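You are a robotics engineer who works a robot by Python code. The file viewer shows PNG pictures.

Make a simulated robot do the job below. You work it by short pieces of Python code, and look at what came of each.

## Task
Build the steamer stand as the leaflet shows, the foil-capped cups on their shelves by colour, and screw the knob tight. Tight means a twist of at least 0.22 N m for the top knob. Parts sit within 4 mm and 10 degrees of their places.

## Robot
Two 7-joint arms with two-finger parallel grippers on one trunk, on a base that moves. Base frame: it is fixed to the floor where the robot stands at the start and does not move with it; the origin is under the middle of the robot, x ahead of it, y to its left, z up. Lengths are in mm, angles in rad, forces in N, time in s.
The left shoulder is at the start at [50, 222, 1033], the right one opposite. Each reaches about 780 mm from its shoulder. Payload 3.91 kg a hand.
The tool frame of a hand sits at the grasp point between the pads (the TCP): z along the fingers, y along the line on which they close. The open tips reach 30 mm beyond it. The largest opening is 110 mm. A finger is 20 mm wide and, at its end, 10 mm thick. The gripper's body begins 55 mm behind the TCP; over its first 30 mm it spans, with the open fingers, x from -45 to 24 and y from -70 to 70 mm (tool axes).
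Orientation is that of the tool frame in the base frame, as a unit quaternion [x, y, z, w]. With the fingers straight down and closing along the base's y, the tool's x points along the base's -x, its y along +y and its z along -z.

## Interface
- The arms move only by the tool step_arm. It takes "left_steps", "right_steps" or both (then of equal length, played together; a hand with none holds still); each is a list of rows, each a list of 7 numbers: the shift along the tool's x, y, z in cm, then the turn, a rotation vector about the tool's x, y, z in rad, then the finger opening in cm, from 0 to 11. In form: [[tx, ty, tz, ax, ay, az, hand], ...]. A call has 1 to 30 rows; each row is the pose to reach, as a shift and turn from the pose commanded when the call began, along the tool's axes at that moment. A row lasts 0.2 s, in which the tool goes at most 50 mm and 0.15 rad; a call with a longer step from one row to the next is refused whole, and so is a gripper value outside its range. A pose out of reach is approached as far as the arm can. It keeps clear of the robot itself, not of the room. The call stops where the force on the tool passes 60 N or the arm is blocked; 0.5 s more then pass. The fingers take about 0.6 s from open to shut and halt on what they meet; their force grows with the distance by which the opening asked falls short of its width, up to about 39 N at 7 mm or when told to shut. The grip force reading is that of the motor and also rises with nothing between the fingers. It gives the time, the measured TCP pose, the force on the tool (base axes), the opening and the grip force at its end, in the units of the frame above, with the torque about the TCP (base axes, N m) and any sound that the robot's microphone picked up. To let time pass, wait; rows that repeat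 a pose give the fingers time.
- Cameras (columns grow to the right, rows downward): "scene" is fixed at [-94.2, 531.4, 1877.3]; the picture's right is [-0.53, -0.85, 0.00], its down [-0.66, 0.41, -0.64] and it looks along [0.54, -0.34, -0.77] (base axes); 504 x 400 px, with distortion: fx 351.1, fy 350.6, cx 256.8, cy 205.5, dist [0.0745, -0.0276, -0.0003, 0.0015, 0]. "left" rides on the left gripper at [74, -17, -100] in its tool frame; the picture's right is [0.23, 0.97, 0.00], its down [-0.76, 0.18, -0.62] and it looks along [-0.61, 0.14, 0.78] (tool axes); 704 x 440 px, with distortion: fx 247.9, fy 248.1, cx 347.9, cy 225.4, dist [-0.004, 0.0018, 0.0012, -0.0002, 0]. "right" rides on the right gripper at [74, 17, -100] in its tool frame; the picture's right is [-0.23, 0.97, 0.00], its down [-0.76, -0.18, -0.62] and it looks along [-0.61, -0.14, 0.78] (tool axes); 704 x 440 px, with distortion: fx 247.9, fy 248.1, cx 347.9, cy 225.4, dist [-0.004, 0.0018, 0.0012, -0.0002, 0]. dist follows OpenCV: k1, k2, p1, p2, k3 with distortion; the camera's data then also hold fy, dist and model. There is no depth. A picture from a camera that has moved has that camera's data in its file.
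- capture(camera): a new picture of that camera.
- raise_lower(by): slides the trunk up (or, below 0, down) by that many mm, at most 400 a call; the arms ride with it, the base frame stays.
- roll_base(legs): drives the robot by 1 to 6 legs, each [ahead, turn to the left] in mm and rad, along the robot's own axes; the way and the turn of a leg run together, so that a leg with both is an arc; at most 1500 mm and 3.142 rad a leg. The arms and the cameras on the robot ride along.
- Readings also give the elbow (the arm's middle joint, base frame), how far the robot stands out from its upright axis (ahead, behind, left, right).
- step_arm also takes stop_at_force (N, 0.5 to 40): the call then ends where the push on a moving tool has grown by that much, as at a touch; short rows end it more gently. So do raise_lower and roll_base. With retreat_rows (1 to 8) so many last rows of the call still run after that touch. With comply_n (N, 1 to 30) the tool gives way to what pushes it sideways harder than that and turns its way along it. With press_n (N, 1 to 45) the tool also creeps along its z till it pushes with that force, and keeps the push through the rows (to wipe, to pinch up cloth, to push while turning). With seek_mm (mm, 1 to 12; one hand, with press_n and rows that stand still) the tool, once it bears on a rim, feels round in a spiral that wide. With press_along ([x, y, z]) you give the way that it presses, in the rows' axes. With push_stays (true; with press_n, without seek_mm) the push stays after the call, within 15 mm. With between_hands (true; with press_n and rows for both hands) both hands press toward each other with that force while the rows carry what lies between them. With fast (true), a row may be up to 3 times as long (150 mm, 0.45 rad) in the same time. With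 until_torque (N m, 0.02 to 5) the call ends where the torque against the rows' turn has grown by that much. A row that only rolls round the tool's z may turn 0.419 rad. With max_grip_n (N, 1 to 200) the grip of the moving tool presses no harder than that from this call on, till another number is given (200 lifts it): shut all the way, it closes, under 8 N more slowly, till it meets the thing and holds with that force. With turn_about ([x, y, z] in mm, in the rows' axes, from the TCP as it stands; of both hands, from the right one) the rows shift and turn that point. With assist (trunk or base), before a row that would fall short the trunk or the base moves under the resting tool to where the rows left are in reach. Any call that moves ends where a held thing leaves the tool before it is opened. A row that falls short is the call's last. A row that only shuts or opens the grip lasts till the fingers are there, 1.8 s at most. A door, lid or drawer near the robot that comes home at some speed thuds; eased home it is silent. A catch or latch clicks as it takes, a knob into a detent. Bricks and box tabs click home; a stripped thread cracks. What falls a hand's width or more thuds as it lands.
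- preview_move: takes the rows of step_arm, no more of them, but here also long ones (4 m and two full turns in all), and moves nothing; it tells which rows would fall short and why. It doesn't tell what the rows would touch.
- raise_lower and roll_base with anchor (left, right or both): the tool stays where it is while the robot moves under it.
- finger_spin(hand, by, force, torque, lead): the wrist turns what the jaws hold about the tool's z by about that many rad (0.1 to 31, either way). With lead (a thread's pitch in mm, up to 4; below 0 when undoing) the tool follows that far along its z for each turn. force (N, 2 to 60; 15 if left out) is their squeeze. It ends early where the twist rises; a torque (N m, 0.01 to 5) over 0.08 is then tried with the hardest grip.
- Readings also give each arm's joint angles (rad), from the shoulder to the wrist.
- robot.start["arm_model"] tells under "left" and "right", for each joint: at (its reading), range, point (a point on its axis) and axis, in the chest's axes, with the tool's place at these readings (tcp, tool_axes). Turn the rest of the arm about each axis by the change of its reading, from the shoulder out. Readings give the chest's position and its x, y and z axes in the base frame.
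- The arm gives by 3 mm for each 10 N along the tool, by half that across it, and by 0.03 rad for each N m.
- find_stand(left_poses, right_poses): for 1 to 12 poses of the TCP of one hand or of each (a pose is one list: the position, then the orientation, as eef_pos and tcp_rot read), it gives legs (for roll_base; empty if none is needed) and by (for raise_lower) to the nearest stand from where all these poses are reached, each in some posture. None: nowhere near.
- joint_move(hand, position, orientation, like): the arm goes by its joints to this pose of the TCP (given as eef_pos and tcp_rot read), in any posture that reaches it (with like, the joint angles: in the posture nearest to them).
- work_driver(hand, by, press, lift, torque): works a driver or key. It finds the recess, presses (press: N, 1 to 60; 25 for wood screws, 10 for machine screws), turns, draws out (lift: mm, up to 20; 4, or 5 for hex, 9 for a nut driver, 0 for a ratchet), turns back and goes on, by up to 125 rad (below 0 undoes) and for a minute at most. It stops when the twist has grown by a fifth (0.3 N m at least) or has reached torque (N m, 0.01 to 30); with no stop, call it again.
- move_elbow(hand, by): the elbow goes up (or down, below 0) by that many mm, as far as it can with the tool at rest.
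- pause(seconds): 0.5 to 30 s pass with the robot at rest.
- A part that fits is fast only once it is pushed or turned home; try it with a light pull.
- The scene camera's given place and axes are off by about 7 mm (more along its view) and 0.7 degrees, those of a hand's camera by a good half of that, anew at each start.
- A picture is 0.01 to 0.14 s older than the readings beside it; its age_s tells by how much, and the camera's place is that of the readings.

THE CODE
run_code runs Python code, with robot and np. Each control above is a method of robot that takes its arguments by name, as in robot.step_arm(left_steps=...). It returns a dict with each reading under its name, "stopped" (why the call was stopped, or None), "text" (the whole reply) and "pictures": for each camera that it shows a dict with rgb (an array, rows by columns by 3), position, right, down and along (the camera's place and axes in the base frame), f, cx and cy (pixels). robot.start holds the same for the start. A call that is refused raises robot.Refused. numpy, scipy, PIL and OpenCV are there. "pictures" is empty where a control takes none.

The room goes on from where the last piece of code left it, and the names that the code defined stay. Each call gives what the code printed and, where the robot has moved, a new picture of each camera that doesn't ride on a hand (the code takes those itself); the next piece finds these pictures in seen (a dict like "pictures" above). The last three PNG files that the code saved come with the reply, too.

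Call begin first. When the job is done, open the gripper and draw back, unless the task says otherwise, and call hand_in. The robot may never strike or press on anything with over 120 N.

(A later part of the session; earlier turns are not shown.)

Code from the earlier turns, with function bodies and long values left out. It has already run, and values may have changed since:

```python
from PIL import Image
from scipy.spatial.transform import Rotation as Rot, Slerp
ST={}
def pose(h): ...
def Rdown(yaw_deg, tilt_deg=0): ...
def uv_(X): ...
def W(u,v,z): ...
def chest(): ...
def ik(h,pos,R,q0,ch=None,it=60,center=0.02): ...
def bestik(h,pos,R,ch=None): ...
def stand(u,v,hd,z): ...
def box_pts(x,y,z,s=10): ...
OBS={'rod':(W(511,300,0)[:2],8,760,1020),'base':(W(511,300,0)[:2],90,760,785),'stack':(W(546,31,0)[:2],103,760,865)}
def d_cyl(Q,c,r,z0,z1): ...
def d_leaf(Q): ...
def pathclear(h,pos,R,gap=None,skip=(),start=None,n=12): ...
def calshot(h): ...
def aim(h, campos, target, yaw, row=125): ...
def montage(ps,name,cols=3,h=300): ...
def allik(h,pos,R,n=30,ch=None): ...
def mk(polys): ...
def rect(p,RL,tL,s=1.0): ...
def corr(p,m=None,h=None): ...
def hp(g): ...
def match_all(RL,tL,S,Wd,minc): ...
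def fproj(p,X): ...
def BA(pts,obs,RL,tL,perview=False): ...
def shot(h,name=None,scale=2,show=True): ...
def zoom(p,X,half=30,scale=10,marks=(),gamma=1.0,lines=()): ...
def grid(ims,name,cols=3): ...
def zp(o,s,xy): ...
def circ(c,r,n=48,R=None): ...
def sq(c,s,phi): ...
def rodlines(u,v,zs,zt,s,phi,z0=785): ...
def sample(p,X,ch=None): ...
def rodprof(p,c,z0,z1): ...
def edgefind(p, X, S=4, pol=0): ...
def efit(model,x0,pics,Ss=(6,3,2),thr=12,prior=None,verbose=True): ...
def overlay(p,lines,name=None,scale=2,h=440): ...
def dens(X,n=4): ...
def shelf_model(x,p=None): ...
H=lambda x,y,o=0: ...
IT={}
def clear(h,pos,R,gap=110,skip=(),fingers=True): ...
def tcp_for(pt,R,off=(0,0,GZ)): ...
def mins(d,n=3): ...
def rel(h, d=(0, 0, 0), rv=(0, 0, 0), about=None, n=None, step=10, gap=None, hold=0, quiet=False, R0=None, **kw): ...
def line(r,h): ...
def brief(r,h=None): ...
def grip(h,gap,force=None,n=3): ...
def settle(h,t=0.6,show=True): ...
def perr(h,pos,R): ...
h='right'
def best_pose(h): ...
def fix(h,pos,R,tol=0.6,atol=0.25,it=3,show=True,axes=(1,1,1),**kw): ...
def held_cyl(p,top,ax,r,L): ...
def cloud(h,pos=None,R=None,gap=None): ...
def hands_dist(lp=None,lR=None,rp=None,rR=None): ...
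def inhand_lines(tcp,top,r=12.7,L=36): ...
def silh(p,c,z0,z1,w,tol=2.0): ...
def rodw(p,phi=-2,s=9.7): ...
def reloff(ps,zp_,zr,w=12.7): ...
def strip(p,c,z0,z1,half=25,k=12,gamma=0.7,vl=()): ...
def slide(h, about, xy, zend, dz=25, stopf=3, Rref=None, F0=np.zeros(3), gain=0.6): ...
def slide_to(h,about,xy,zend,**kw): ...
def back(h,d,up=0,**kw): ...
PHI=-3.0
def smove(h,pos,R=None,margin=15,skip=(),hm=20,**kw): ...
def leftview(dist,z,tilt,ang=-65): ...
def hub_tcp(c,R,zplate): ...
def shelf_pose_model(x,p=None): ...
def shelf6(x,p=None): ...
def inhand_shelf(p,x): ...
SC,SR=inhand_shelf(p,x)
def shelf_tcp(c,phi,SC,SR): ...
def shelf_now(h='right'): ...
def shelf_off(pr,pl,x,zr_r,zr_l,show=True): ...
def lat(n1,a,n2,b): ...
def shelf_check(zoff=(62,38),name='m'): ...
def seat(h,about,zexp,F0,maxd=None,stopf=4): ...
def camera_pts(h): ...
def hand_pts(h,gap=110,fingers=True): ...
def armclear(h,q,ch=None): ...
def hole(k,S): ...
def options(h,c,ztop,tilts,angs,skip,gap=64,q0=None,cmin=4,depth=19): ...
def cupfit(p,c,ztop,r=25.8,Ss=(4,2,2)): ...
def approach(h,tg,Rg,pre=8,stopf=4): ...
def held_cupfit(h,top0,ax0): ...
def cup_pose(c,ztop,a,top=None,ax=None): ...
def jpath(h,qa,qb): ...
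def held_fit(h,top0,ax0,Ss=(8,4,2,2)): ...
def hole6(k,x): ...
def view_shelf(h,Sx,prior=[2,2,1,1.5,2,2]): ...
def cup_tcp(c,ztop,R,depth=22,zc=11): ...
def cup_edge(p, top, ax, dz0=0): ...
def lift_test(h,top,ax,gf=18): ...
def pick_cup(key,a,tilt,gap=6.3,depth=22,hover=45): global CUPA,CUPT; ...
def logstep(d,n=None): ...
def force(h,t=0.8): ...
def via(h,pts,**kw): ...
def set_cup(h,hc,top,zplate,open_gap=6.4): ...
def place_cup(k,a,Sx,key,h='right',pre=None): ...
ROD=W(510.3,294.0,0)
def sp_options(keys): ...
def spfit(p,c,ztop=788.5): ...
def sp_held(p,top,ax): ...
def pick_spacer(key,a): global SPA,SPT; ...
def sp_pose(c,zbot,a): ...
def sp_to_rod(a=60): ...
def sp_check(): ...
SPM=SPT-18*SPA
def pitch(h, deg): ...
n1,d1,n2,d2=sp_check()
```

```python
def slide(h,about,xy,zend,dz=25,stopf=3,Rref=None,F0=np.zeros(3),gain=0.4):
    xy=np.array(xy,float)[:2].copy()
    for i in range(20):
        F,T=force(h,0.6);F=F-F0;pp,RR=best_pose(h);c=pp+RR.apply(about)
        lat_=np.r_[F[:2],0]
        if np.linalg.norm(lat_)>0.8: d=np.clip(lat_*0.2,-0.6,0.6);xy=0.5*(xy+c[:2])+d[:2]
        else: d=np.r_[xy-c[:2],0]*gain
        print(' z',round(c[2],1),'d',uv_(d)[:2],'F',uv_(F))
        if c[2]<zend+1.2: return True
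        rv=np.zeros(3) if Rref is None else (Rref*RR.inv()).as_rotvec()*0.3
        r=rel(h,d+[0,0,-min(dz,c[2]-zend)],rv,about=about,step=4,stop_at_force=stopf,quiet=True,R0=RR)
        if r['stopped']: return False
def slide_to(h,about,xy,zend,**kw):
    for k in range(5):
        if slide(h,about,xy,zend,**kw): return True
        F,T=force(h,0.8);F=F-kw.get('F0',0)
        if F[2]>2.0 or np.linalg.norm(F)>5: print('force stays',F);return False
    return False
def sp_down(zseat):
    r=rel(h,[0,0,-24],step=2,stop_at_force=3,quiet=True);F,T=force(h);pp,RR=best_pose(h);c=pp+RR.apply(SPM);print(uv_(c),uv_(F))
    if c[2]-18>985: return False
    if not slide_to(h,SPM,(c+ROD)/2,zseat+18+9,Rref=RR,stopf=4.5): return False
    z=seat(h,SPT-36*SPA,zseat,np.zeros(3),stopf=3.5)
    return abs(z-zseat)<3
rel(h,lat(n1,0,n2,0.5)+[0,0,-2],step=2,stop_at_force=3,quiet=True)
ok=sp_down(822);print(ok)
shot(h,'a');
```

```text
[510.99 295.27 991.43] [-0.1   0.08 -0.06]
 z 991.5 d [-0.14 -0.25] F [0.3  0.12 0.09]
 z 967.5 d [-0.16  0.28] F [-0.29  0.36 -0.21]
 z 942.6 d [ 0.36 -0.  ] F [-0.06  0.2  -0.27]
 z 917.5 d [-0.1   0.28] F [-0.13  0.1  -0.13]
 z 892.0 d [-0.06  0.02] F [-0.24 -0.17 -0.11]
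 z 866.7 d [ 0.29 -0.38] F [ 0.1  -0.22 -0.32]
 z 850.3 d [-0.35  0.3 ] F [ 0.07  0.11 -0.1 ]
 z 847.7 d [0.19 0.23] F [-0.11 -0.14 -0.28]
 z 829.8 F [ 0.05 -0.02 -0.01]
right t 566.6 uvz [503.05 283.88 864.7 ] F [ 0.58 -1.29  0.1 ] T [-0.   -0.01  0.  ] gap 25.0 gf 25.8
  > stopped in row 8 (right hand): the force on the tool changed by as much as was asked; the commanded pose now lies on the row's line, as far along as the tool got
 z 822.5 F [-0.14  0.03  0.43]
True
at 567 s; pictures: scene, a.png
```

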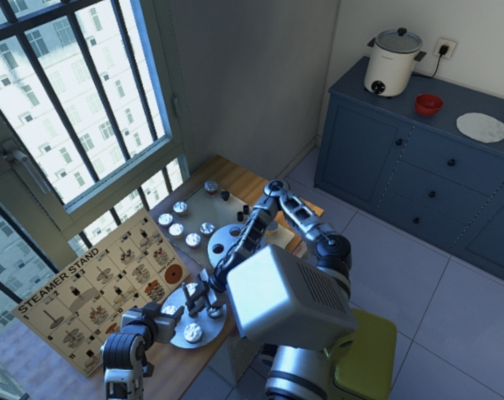

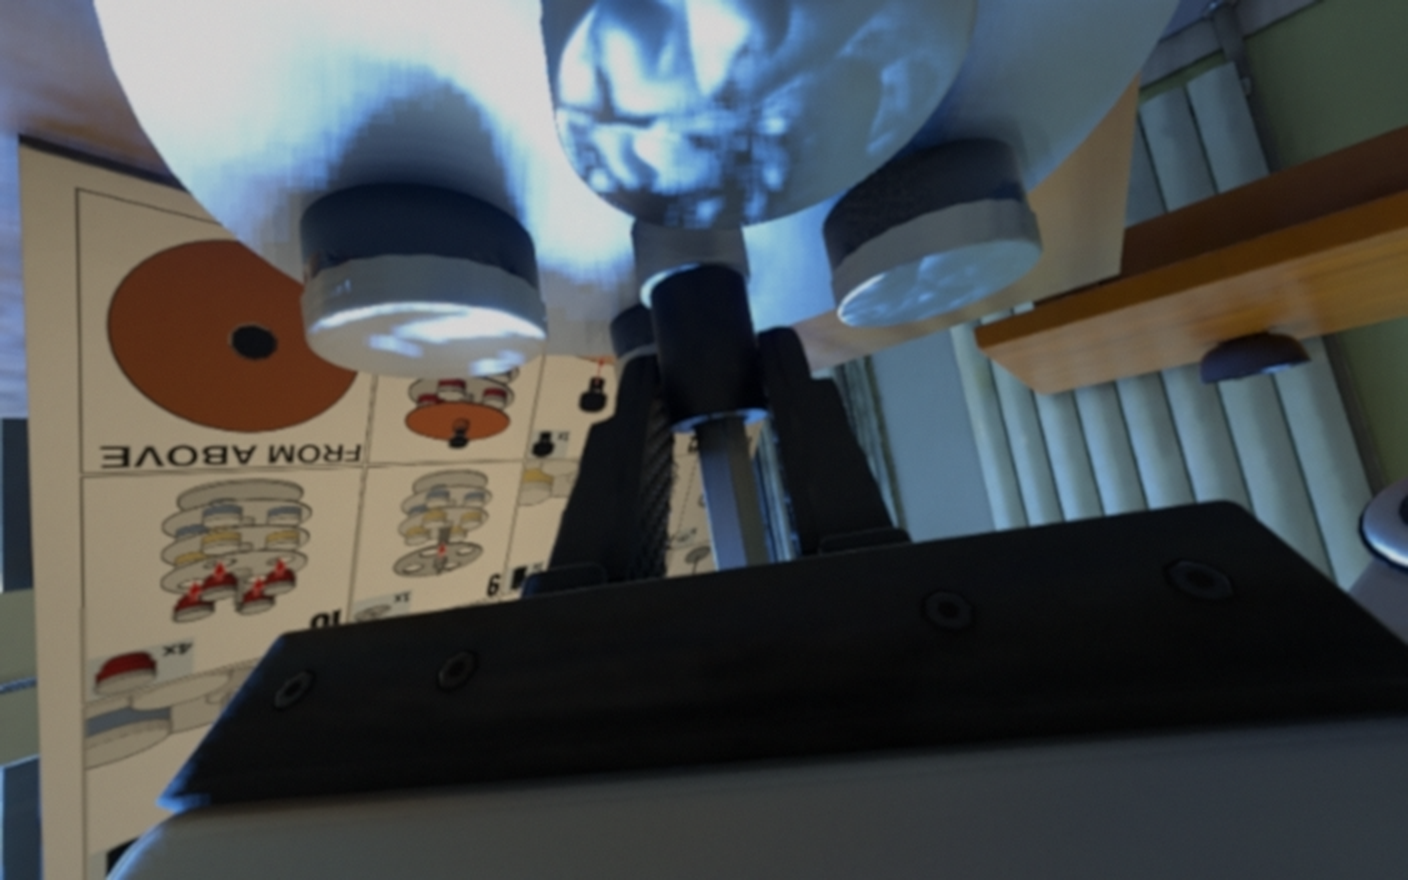

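```python
grip(h,4.4,n=4);back(h,70,up=30,quiet=True)
leftview(280,1005,55)
def pick_shelf(zp,a=57,model=None,x0=None):
    global SC,SR
    model=model or shelf6
    Rs=Rdown(21+a,45);x0=np.array([553,24.9,zp,-2.4,0,0]) if x0 is None else x0
    tg=hub_tcp(W(*x0[:3]),Rs,zp)
    via(h,[(W(500,130,970),Rs),(tg+[0,0,60],Rs)],gap=4.2)
    settle(h,0.5,False);p=shot(h);x=efit(model,x0,[p],Ss=(6,3,2,2),prior=[3,3,1,3,0.3,0.3])
    im=overlay(p,model(x),h=260,scale=1)
    if np.abs(x[:3]-x0[:3]).max()>4: Image.fromarray(im).save('a.png');raise RuntimeError('shelf not where expected')
    zp=(zp+x[2])/2;tg=hub_tcp(W(*((x+x0)/2)[:3]),Rs,zp)+[0,0,1.0]
    approach(h,tg,Rs,stopf=3)
    p=shot(h);x=efit(model,x,[p],Ss=(4,2,2),prior=[3,3,2,3,0.3,0.3]);t,R=p['tcp'];sc=R.inv().apply(W(*x[:3])-t);dz=t[2]-x[2];print('hub in tool',sc,'tcp above plate',dz)
    if dz>30.6: rel(h,[0,0,29.6-dz],step=1,stop_at_force=3,quiet=True)
    if abs(sc[1])>2.5 or dz>34: raise RuntimeError('off')
    grip(h,0,force=200,n=5)
    r=rel(h,[0,0,12],step=3,quiet=True);F,T=force(h,1.5);print('load',F)
    p=shot(h);x=efit(model,x+[0,0,12,0,0,0],[p],Ss=(6,3,2,2),prior=[3,3,3,3,3,3])
    SC,SR=inhand_shelf(p,x);print(SC)
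    Image.fromarray(np.vstack([im,overlay(p,model(x),h=260,scale=1)])).resize((1056,780)).save('a.png')
    return F
Fs=pick_shelf(805.8)
```

```text
right t 568.6 uvz [502.99 284.01 864.7 ] F [ 0.25 -0.74 -0.4 ] T [0.   0.01 0.02] gap 43.7 gf 0.1
left hand radial clearance 125.34613358119867 [0.84, 0.883, -0.408, 2.091, 1.827, -1.372, -0.405] [197.8  700.01 939.7 ]
Traceback (most recent call last):
  File "code86", line 24, in <module>
    Fs=pick_shelf(805.8)
  File "code86", line 9, in pick_shelf
    via(h,[(W(500,130,970),Rs),(tg+[0,0,60],Rs)],gap=4.2)
    ~~~^^^^^^^^^^^^^^^^^^^^^^^^^^^^^^^^^^^^^^^^^^^^^^^^^^
  File "code79", line 6, in via
    r=smove(h,*pt,quiet=True,**kw)
  File "code45", line 13, in smove
    if 'every row' not in t: raise RuntimeError(t)
                             ^^^^^^^^^^^^^^^^^^^^^
RuntimeError: right hand would fall short: row 1, 2 (row 1: joint 4 at its end (1 is at the shoulder); short by 55.0 mm and 0.035 rad; the last pose is in reach with the trunk moved by -50.0 mm; with assist the robot looks for a place from which the rows are in reach)
at 572 s; pictures: scene
```

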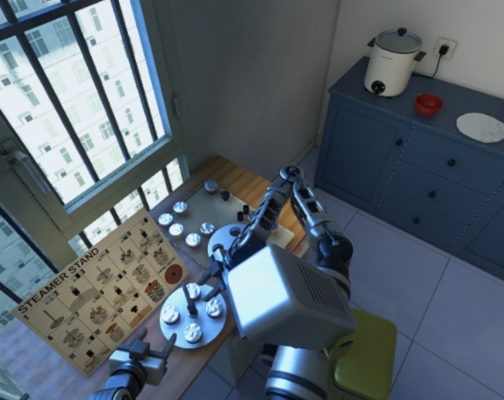

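```python
print(uv_(pose(h)[0]),ST['right_joint angles'],uv_(chest()[0]))
via(h,[(W(500,200,990),Rdown(21+70,45)),(W(590,120,990),Rdown(21+65,45))],margin=12)
def pick_shelf(zp,a=57,model=None,x0=None):
    global SC,SR
    model=model or shelf6
    Rs=Rdown(21+a,45);x0=np.array([553,24.9,zp,-2.4,0,0]) if x0 is None else x0
    tg=hub_tcp(W(*x0[:3]),Rs,zp)
    via(h,[(W(590,40,930),Rs),(tg+[0,0,55],Rs)],gap=4.2)
    settle(h,0.5,False);p=shot(h);x=efit(model,x0,[p],Ss=(6,3,2,2),prior=[3,3,1,3,0.3,0.3])
    im=overlay(p,model(x),h=260,scale=1)
    if np.abs(x[:3]-x0[:3]).max()>4: Image.fromarray(im).save('a.png');raise RuntimeError('shelf not where expected')
    zp=(zp+x[2])/2;tg=hub_tcp(W(*((x+x0)/2)[:3]),Rs,zp)+[0,0,1.0]
    approach(h,tg,Rs,stopf=3)
    p=shot(h);x=efit(model,x,[p],Ss=(4,2,2),prior=[3,3,2,3,0.3,0.3]);t,R=p['tcp'];sc=R.inv().apply(W(*x[:3])-t);dz=t[2]-x[2];print('hub in tool',sc,'tcp above plate',dz)
    if abs(sc[1])>2.5 or dz>34: raise RuntimeError('off')
    if dz>30.6: rel(h,[0,0,29.6-dz],step=1,stop_at_force=3,quiet=True)
    grip(h,0,force=200,n=5)
    r=rel(h,[0,0,12],step=3,quiet=True);F,T=force(h,1.5);print('load',F)
    p=shot(h);x=efit(model,x+[0,0,12,0,0,0],[p],Ss=(6,3,2,2),prior=[3,3,3,3,3,3])
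    SC,SR=inhand_shelf(p,x);print(SC)
    Image.fromarray(np.vstack([im,overlay(p,model(x),h=260,scale=1)])).resize((1056,780)).save('a.png')
    return F
Fs=pick_shelf(805.8)
```

```text
[479.18 241.52 942.5 ] [1.499, 0.939, -1.414, 2.513, 1.019, -1.119, 0.915] [ 114.6   211.48 1058.4 ]
fit [553.06  26.   805.87  -2.29   0.07   0.  ] n 190 med 0.19
right t 581.5 uvz [545.54  14.24 835.2 ] F [0.16 0.69 0.2 ] T [-0.01  0.01  0.02] gap 41.9 gf 0.2
  > stopped in row 3 (right hand): the force on the tool changed by as much as was asked; the commanded pose now lies on the row's line, as far along as the tool got
approach err [ 0.11 -0.08 -0.19] [-0.13  0.02  0.21]
fit [553.68  25.62 806.2   -2.46  -0.06  -0.07] n 174 med 0.23
hub in tool [10.71 -0.34 30.47] tcp above plate 29.143501724833186
right t 583.5 uvz [544.79  14.53 835.5 ] F [ 1.44 -0.44 -0.8 ] T [-0.02 -0.   -0.01] gap 28.5 gf 39.0
load [ 1.9   0.34 -2.95]
fit [552.72  25.4  817.93  -2.54  -0.07  -0.05] n 192 med 0.24
[10.73  0.52 30.45]
at 586 s; pictures: scene, a.png
```

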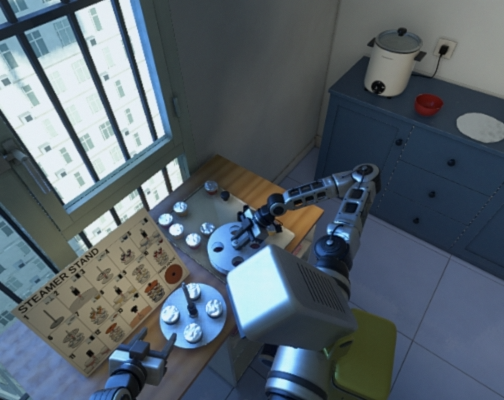

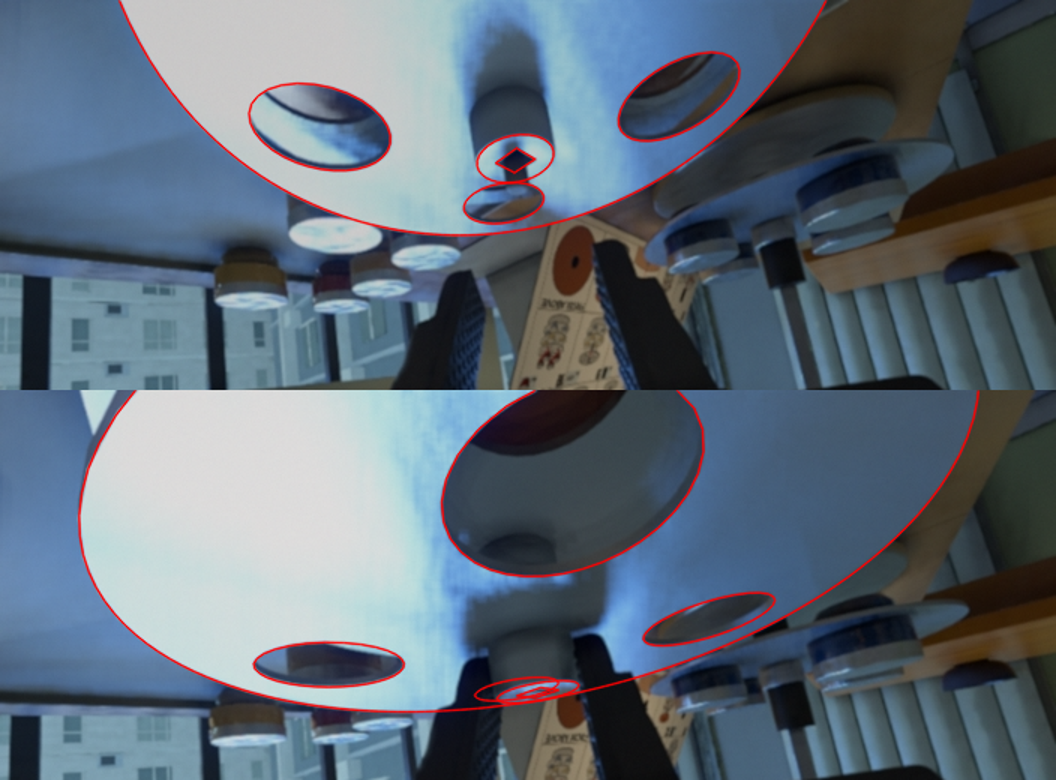

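```python
print(force(h,2),ST['right_joint angles'])
rel(h,[0,0,40],step=5,stop_at_force=4)
print(force(h,2),ST['right_joint angles'])
def shelf_to_rod(phi=None):
    phi=PHI if phi is None else phi
    pp,RR=pose(h)
    via(h,[shelf_tcp(W(585,40,930),0,SC,SR),shelf_tcp(W(580,90,1055),0,SC,SR),shelf_tcp(ROD+[0,0,1050],phi,SC,SR)],step=15)
    t,R=shelf_tcp(ROD+W(0.3,0.6,1017),phi,SC,SR)
    settle(h,0.5,False);pp,RR=best_pose(h);rel(h,t-pp,(R*RR.inv()).as_rotvec(),step=5,stop_at_force=4,quiet=True)
OBS['stack']=(OBS['stack'][0],103,750,785);OBS['stackhub']=(OBS['stack'][0],15,750,803)
PHI=-2.3
shelf_to_rod()
print(force(h,1.5),ST['right_joint angles'])
x,n1,n2=shelf_check()
```

```text
(array([ 1.4 ,  0.33, -2.91]), array([-0.02, -0.01, -0.03])) [1.241, 1.751, -1.578, 2.269, 1.669, -0.524, -0.374]
right t 589.5 uvz [545.93  14.42 860.6 ] F [ 0.39  0.17 -3.2 ] T [-0.    0.02 -0.01] gap 28.5 gf 38.8
  > stopped in row 5 (right hand): the force on the tool changed by as much as was asked; the commanded pose now lies on the row's line, as far along as the tool got
(array([ 0.1 , -0.05, -2.32]), array([-0.04, -0.01,  0.  ])) [1.258, 1.766, -1.534, 2.283, 1.7, -0.572, -0.367]
(array([-0.01,  0.  , -2.48]), array([-0.05, -0.01, -0.02])) [1.738, 0.719, -1.26, 2.253, 1.349, -1.285, 0.873]
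right t 603.6 uvz [ 503.79  281.35 1045.8 ] F [-1.34  0.41 -1.6 ] T [-0.04  0.01  0.  ] gap 28.5 gf 39.1
fit [ 511.22  293.1  1016.8    -2.12    0.1    -0.18] n 185 med 0.23
right: part -1.27 rod -1.35 6.68 | left: part(by right arm) 0.43 rod 0.55 6.63
at 604 s; pictures: scene, m.png
```

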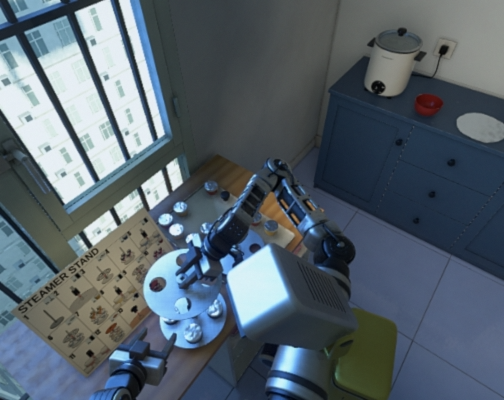

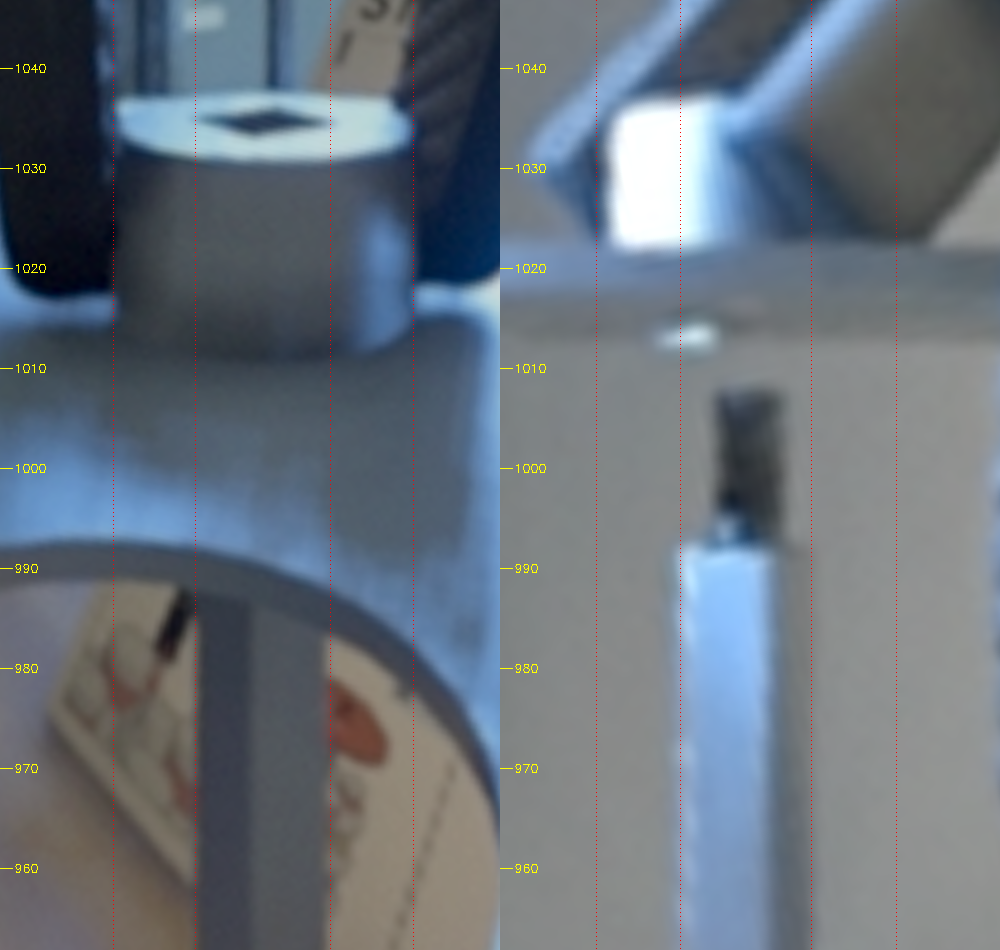

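```python
F0=np.array([0,0,-2.5])
rel(h,lat(n1,0,n2,1.5)+[0,0,-3],step=2,stop_at_force=3,quiet=True)
x,n1,n2=shelf_check()
pl=shot('left');Image.fromarray(strip(pl,W(553,25,0),740,860,half=50,k=6)).save('b.png')
```

```text
right t 605.1 uvz [ 504.31  283.82 1044.8 ] F [-0.25 -0.65 -3.3 ] T [ 0.01  0.02 -0.02] gap 28.5 gf 39.1
fit [ 511.65  295.72 1015.09   -2.13    0.1    -0.19] n 186 med 0.23
right: part -0.0 rod -0.36 6.55 | left: part(by right arm) 1.96 rod 0.55 6.62
at 605 s; pictures: scene, m.png, b.png
```

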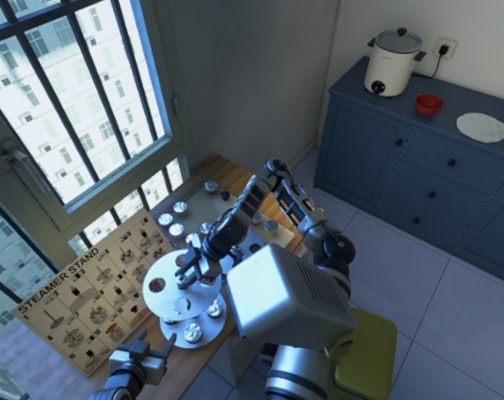

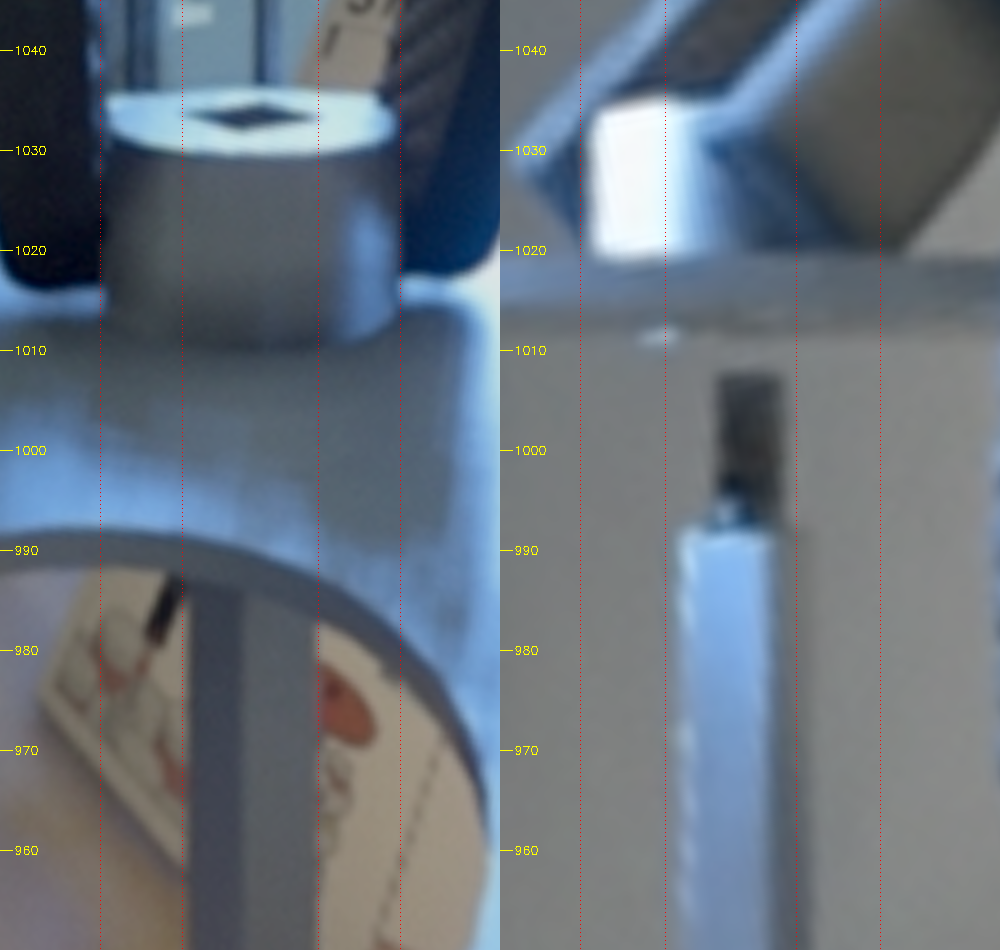

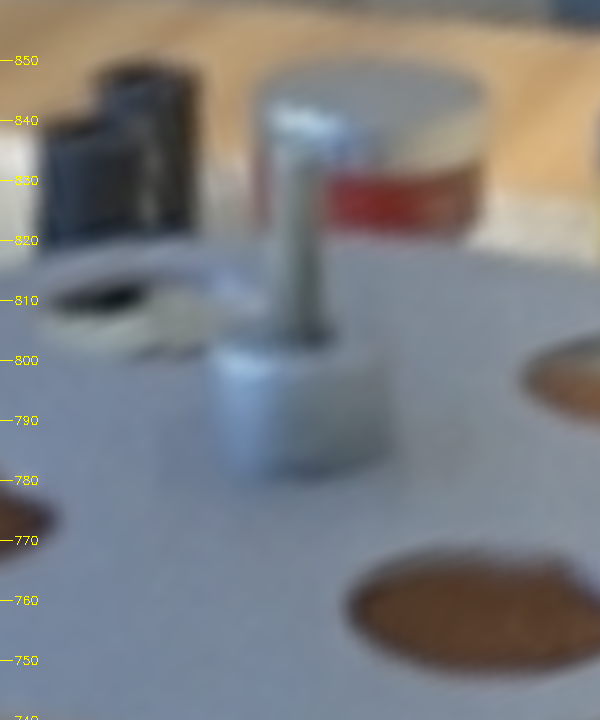

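```python
OBS['pin']=(W(553,25,0)[:2],4.5,750,837)
rel(h,lat(n1,-0.2,n2,0)+[0,0,-16],step=1.5,stop_at_force=3,quiet=True)
x,n1,n2=shelf_check()
```

```text
right t 608.6 uvz [ 504.55  282.23 1027.3 ] F [-0.48 -0.14 -1.6 ] T [-0.02  0.04 -0.01] gap 28.5 gf 39.5
fit [511.39 293.94 998.79  -2.12   0.14  -0.2 ] n 187 med 0.24
right: part -0.9 rod -0.4 6.52 | left: part(by right arm) 0.95 rod 0.53 6.65
at 609 s; pictures: scene, m.png
```

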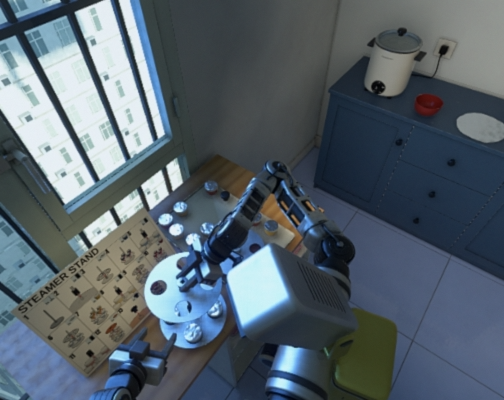

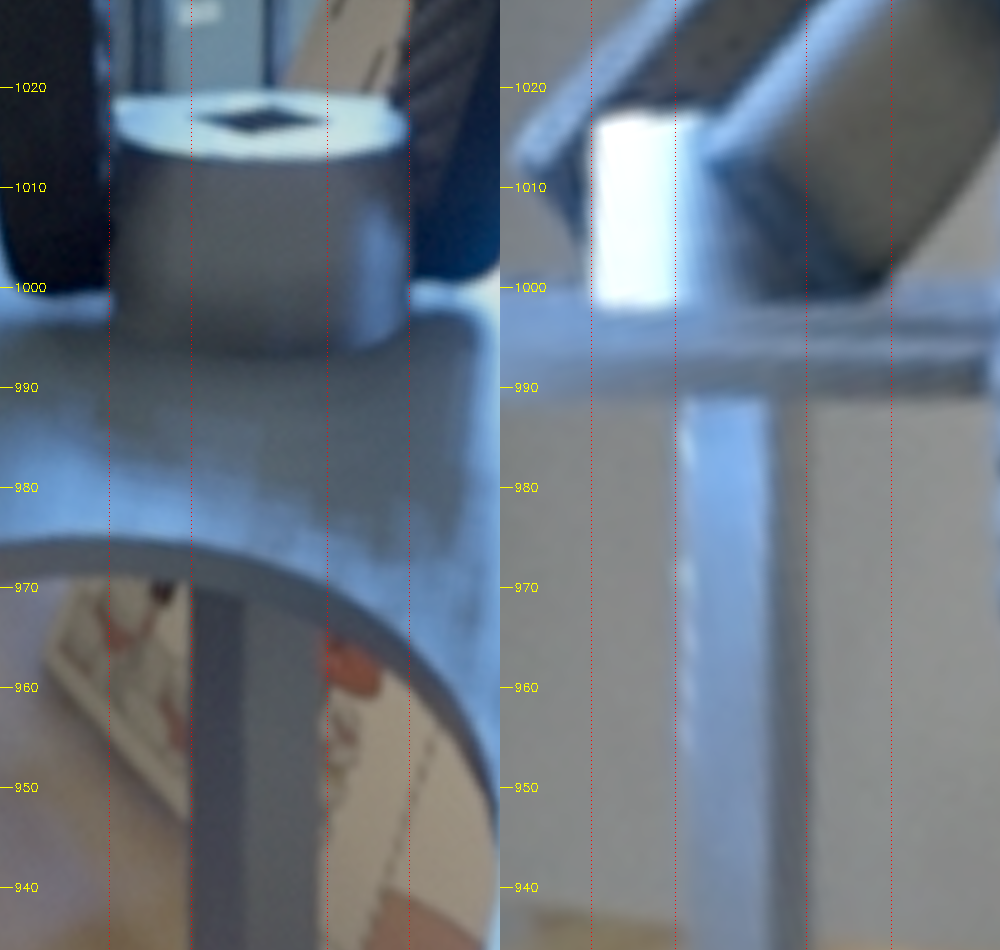

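```python
def shelf_down(zseat,d):
    rel(h,d+[0,0,-1],step=1,stop_at_force=4,quiet=True)
    r=rel(h,[0,0,-19],step=1.5,stop_at_force=4,quiet=True);F,T=force(h);pp,RR=best_pose(h);c=pp+RR.apply(SC);print(uv_(c),uv_(F))
    if c[2]>986: return False
    if not slide_to(h,SC,c,zseat+9,Rref=RR,stopf=5,F0=F0,dz=22): return False
    z=seat(h,SC,zseat,F0,stopf=4)
    return abs(z-zseat)<3
ok=shelf_down(861.3,lat(n1,0.4,n2,0));print(ok)
shot(h,'a');shot('left','b');
```

```text
right t 611.6 uvz [ 503.99  282.44 1018.5 ] F [-1.11 -0.65 -2.4 ] T [-0.01  0.01  0.01] gap 28.5 gf 39.2
  > stopped in row 8 (right hand): the force on the tool changed by as much as was asked; the commanded pose now lies on the row's line, as far along as the tool got
[511.23 295.15 989.76] [-0.29  0.1  -2.54]
False
at 612 s; pictures: scene, a.png, b.png
```

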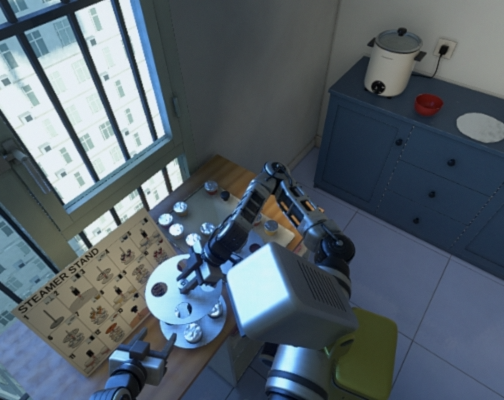

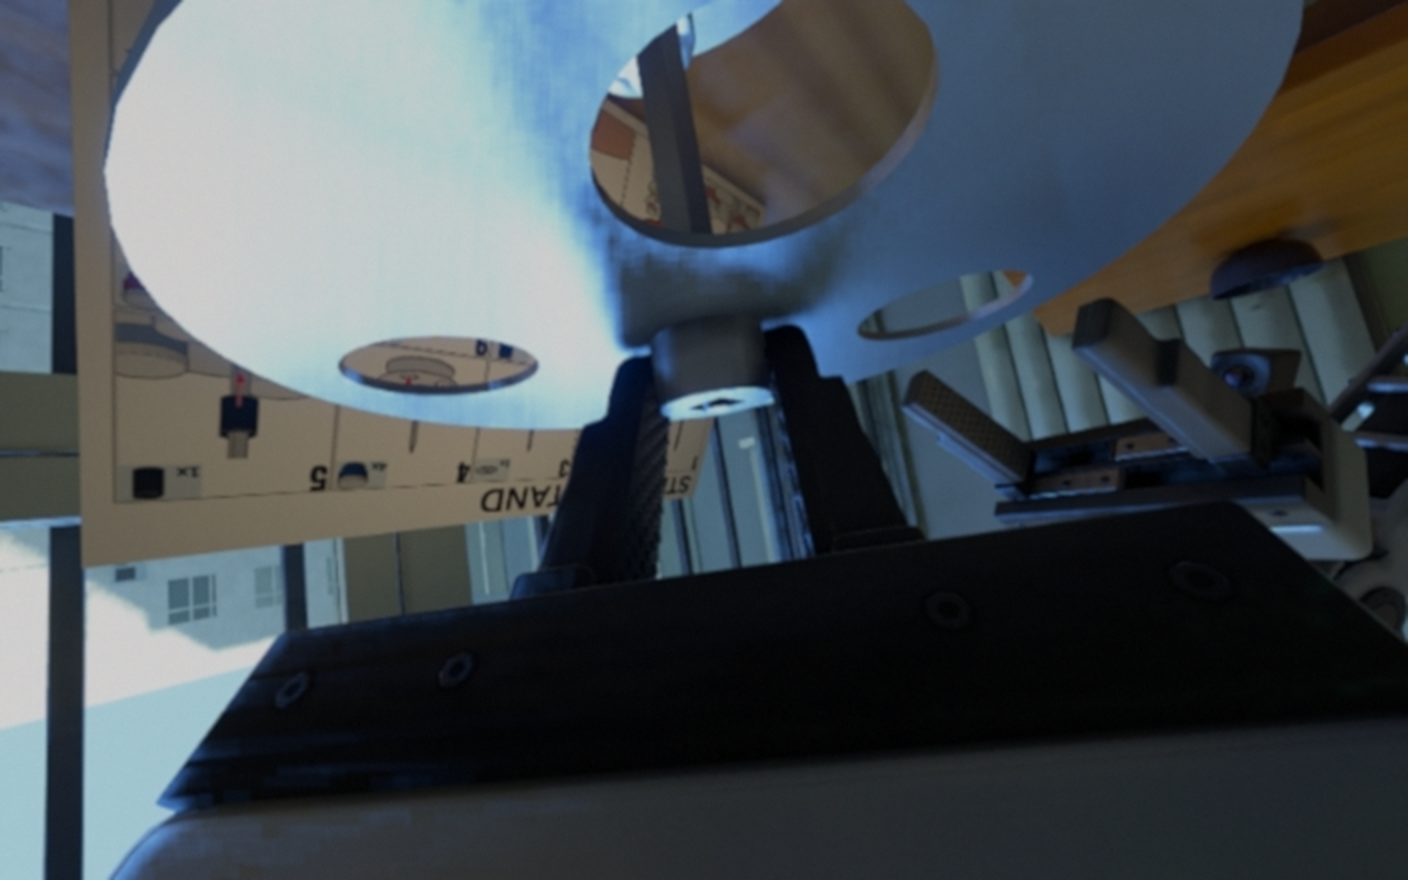

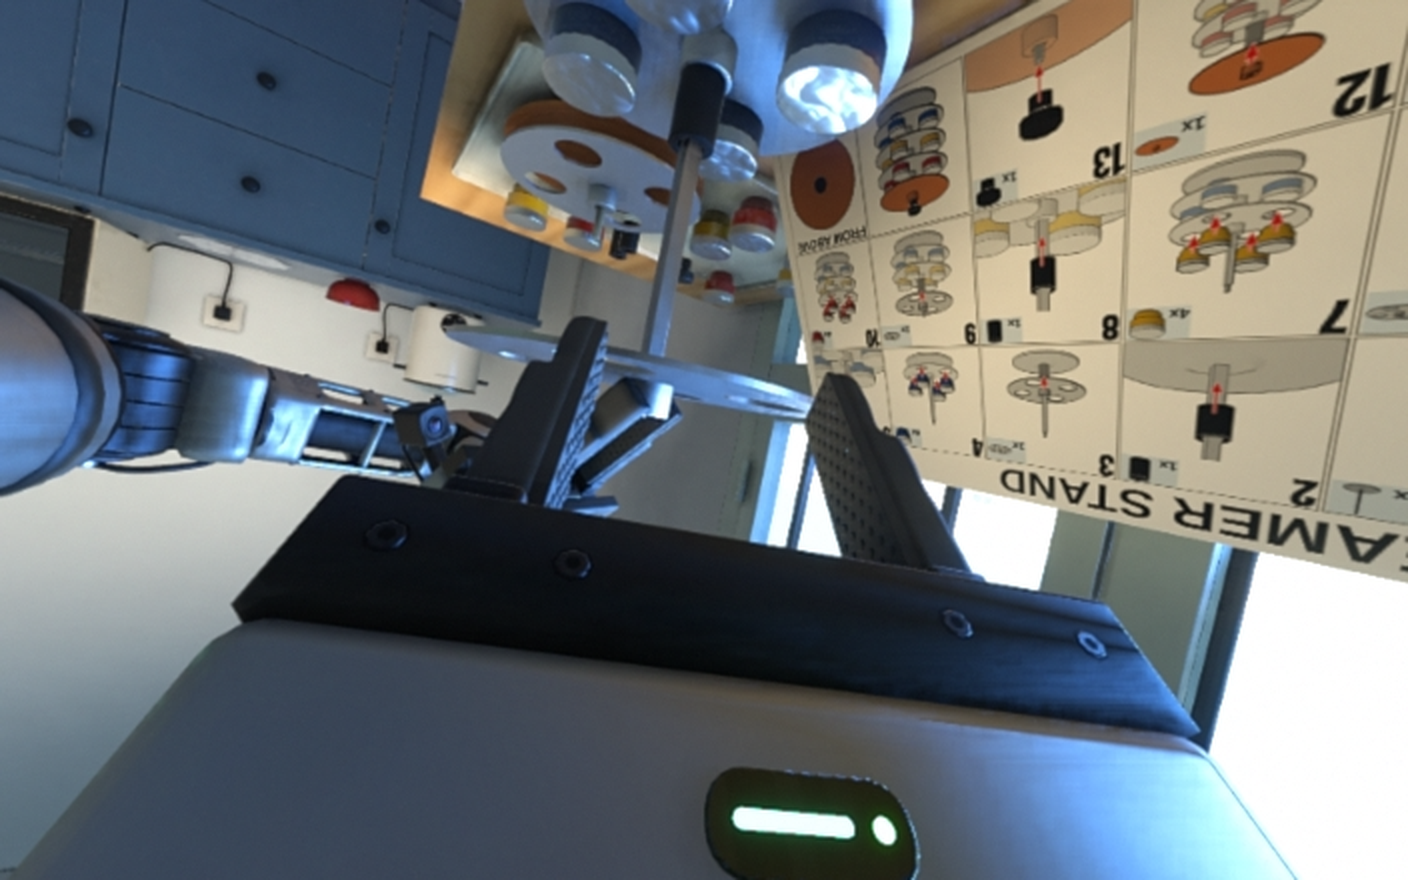

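```python
def shelf_slide(zseat):
    pp,RR=best_pose(h);c=pp+RR.apply(SC)
    if not slide_to(h,SC,c,zseat+9,Rref=RR,stopf=5,F0=F0,dz=20): return False
    z=seat(h,SC,zseat,F0,stopf=4)
    return abs(z-zseat)<3
ok=shelf_slide(861.3);print(ok)
shot('left','b');
```

```text
z 989.8 d [ 0. -0.] F [-0.06 -0.32  0.4 ]
right t 614.0 uvz [ 504.47  283.12 1016.  ] F [-0.66 -0.6  -2.7 ] T [-0.04 -0.    0.01] gap 28.5 gf 39.0
  > stopped in row 3 (right hand): the force on the tool changed by as much as was asked; the commanded pose now lies on the row's line, as far along as the tool got
 z 986.7 d [-0.62 -0.13] F [-3.08 -0.63  0.88]
 z 966.6 d [-0.05 -0.03] F [-0.51 -0.16  0.18]
 z 948.2 d [-0.18  0.06] F [-0.92  0.3   0.04]
 z 927.0 d [ 0.07 -0.04] F [-0.73 -0.08 -0.15]
 z 906.1 d [-0.31  0.02] F [0.16 0.33 0.14]
 z 886.9 d [ 0.29 -0.15] F [ 1.45 -0.74 -0.26]
 z 870.9 d [-0.02  0.  ] F [-0.32  0.1   0.05]
 z 871.0 F [-0.29  0.06 -0.27]
right t 631.8 uvz [504.58 283.4  890.  ] F [-0.32  0.01  0.1 ] T [-0.01  0.01  0.02] gap 28.5 gf 39.0
  > stopped in row 9 (right hand): the force on the tool changed by as much as was asked; the commanded pose now lies on the row's line, as far along as the tool got
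 z 860.9 F [-0.13 -0.04  2.75]
True
at 633 s; pictures: scene, b.png
```

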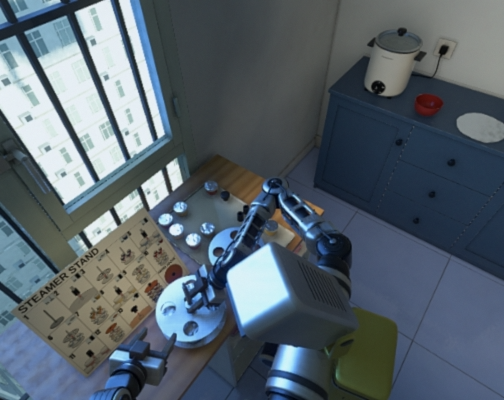

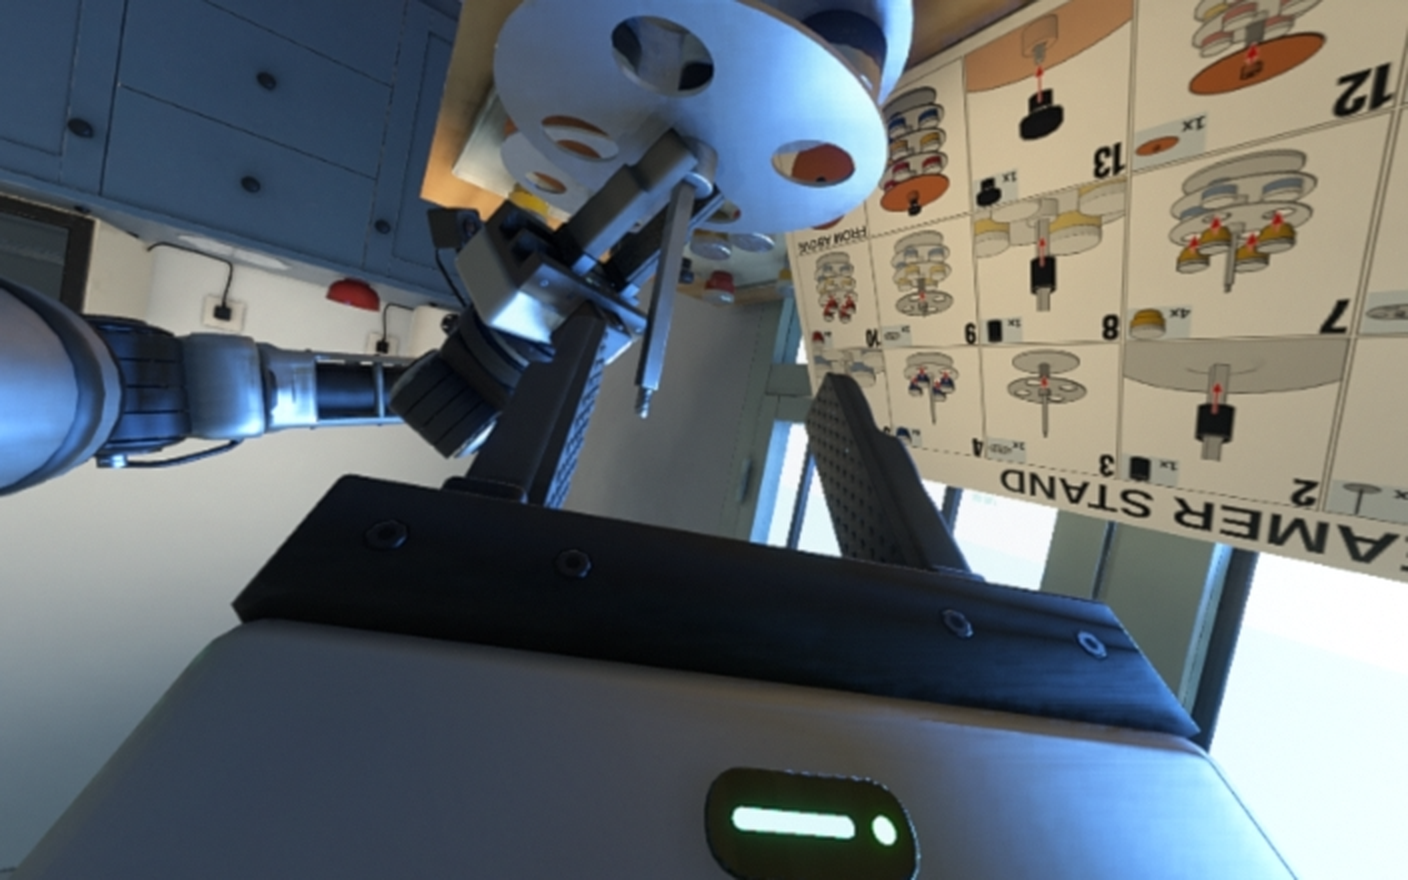

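```python
grip(h,4.6,n=4);back(h,50,up=45,quiet=True)
p,S2=view_shelf(h,np.array([510.8,294.5,861,-2.2,0,0]));overlay(p,shelf6(S2),'a',h=260,scale=1)
OBS['stand']=(ROD[:2],103,750,861.5);OBS['hub']=(ROD[:2],15,750,880)
for k in ('k0','k1','k2','k3'): OBS.pop(k,None)
def best_opts(h,c,z,tl,an,skip,n=5,key=None,**kw):
    o=options(h,c,z,tl,an,skip,depth=22,**kw)
    for q in sorted(o,key=key or (lambda q:-min(q[2][0],q[3]*40)))[:n]: print('  ',q)
for k in ('c1','c7','c9','c11'):
    print(k);best_opts('right',W(*IT[k][:3]),796.3,(30,),range(-45,121,5),[k],gap=62)
for k,an in ((1,range(-20,21,5)),(2,range(0,100,10)),(3,range(90,140,10))):
    print('hole',k);best_opts('right',hole(k,S2),888,(30,),an,['stand'],n=4)
for k,an in ((1,range(-100,-30,10)),(0,range(-130,-80,10))):
    print('left hole',k);best_opts('left',hole(k,S2),888,(30,),an,['stand'],n=3)
```

```text
right t 633.8 uvz [504.48 283.44 890.  ] F [ 0.07 -0.67 -0.6 ] T [-0.01  0.    0.  ] gap 45.5 gf 0.1
fit [511.1  295.86 861.41  -2.27   0.02  -0.08] n 197 med 0.17
c1
   (30, 40, (16.2, 'c2'), 0.35, (139.0, 'c1'), 2.16)
   (30, 45, (13.1, 'c2'), 0.39, (139.0, 'c1'), 2.13)
   (30, 35, (19.6, 'c2'), 0.32, (139.0, 'c1'), 2.19)
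   (30, 30, (20.9, 'stack'), 0.29, (139.0, 'c1'), 2.23)
   (30, 25, (19.2, 'stack'), 0.26, (139.0, 'c1'), 2.26)
c7
   (30, 40, (7.7, 'c10'), 0.79, (113.0, 'pin'), 1.72)
   (30, 45, (6.7, 'stack'), 0.83, (118.0, 'pin'), 1.69)
   (30, 50, (6.0, 'stack'), 0.86, (123.0, 'pin'), 1.65)
   (30, -45, (5.4, 'c10'), 0.5, (102.0, 'pin'), 1.68)
   (30, 35, (4.7, 'c10'), 0.77, (108.0, 'pin'), 1.75)
c9
   (30, 50, (17.2, 'c12'), 0.47, (135.0, 'c4'), 0.5)
   (30, 45, (14.0, 'c12'), 0.58, (138.0, 'pin'), 0.62)
   (30, -45, (12.4, 'c12'), 0.61, (49.0, 'leaf'), 0.64)
   (30, 55, (20.7, 'c12'), 0.28, (132.0, 'pin'), 0.31)
   (30, 40, (11.1, 'c12'), 0.67, (139.0, 'c9'), 0.71)
c11
   (30, 10, (21.3, 'table'), 0.91, (77.0, 'leaf'), 1.37)
   (30, 5, (19.7, 'leaf'), 0.88, (71.0, 'leaf'), 1.37)
   (30, 15, (18.8, 'c12'), 0.95, (83.0, 'leaf'), 1.37)
   (30, 20, (16.1, 'c12'), 0.98, (89.0, 'leaf'), 1.36)
   (30, -10, (15.1, 'leaf'), 0.76, (51.0, 'leaf'), 1.34)
hole 1
   (30, -5, (15.6, 'hub'), 0.37, (81.0, 'rod'), 1.91)
   (30, -10, (19.1, 'hub'), 0.34, (82.0, 'rod'), 1.87)
   (30, -15, (22.6, 'hub'), 0.32, (82.0, 'rod'), 1.83)
   (30, 0, (12.4, 'hub'), 0.4, (81.0, 'rod'), 1.94)
hole 2
   (30, 0, (14.8, 'hub'), 0.22, (105.0, 'rod'), 2.29)
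   (30, 90, (10.7, 'hub'), 0.22, (103.0, 'rod'), 2.29)
   (30, 10, (21.6, 'hub'), 0.17, (110.0, 'rod'), 2.35)
   (30, 80, (17.7, 'hub'), 0.17, (107.0, 'rod'), 2.35)
hole 3
   (30, 110, (26.8, 'hub'), 0.71, (113.0, 'rod'), 1.8)
   (30, 120, (33.0, 'hub'), 0.65, (115.0, 'rod'), 1.72)
   (30, 130, (39.4, 'hub'), 0.59, (116.0, 'rod'), 1.64)
   (30, 100, (20.9, 'hub'), 0.63, (110.0, 'rod'), 1.88)
left hole 1
   (30, -80, (24.4, 'hub'), 0.48, (113.0, 'rod'), 2.03)
   (30, -90, (17.5, 'hub'), 0.56, (108.0, 'rod'), 1.96)
   (30, -70, (30.1, 'hub'), 0.41, (116.0, 'rod'), 2.1)
left hole 0
   (30, -100, (21.6, 'hub'), 0.6, (111.0, 'rod'), 1.41)
   (30, -110, (27.8, 'hub'), 0.53, (115.0, 'rod'), 1.31)
   (30, -120, (33.8, 'hub'), 0.47, (117.0, 'rod'), 1.21)
at 636 s; pictures: scene, a.png
```

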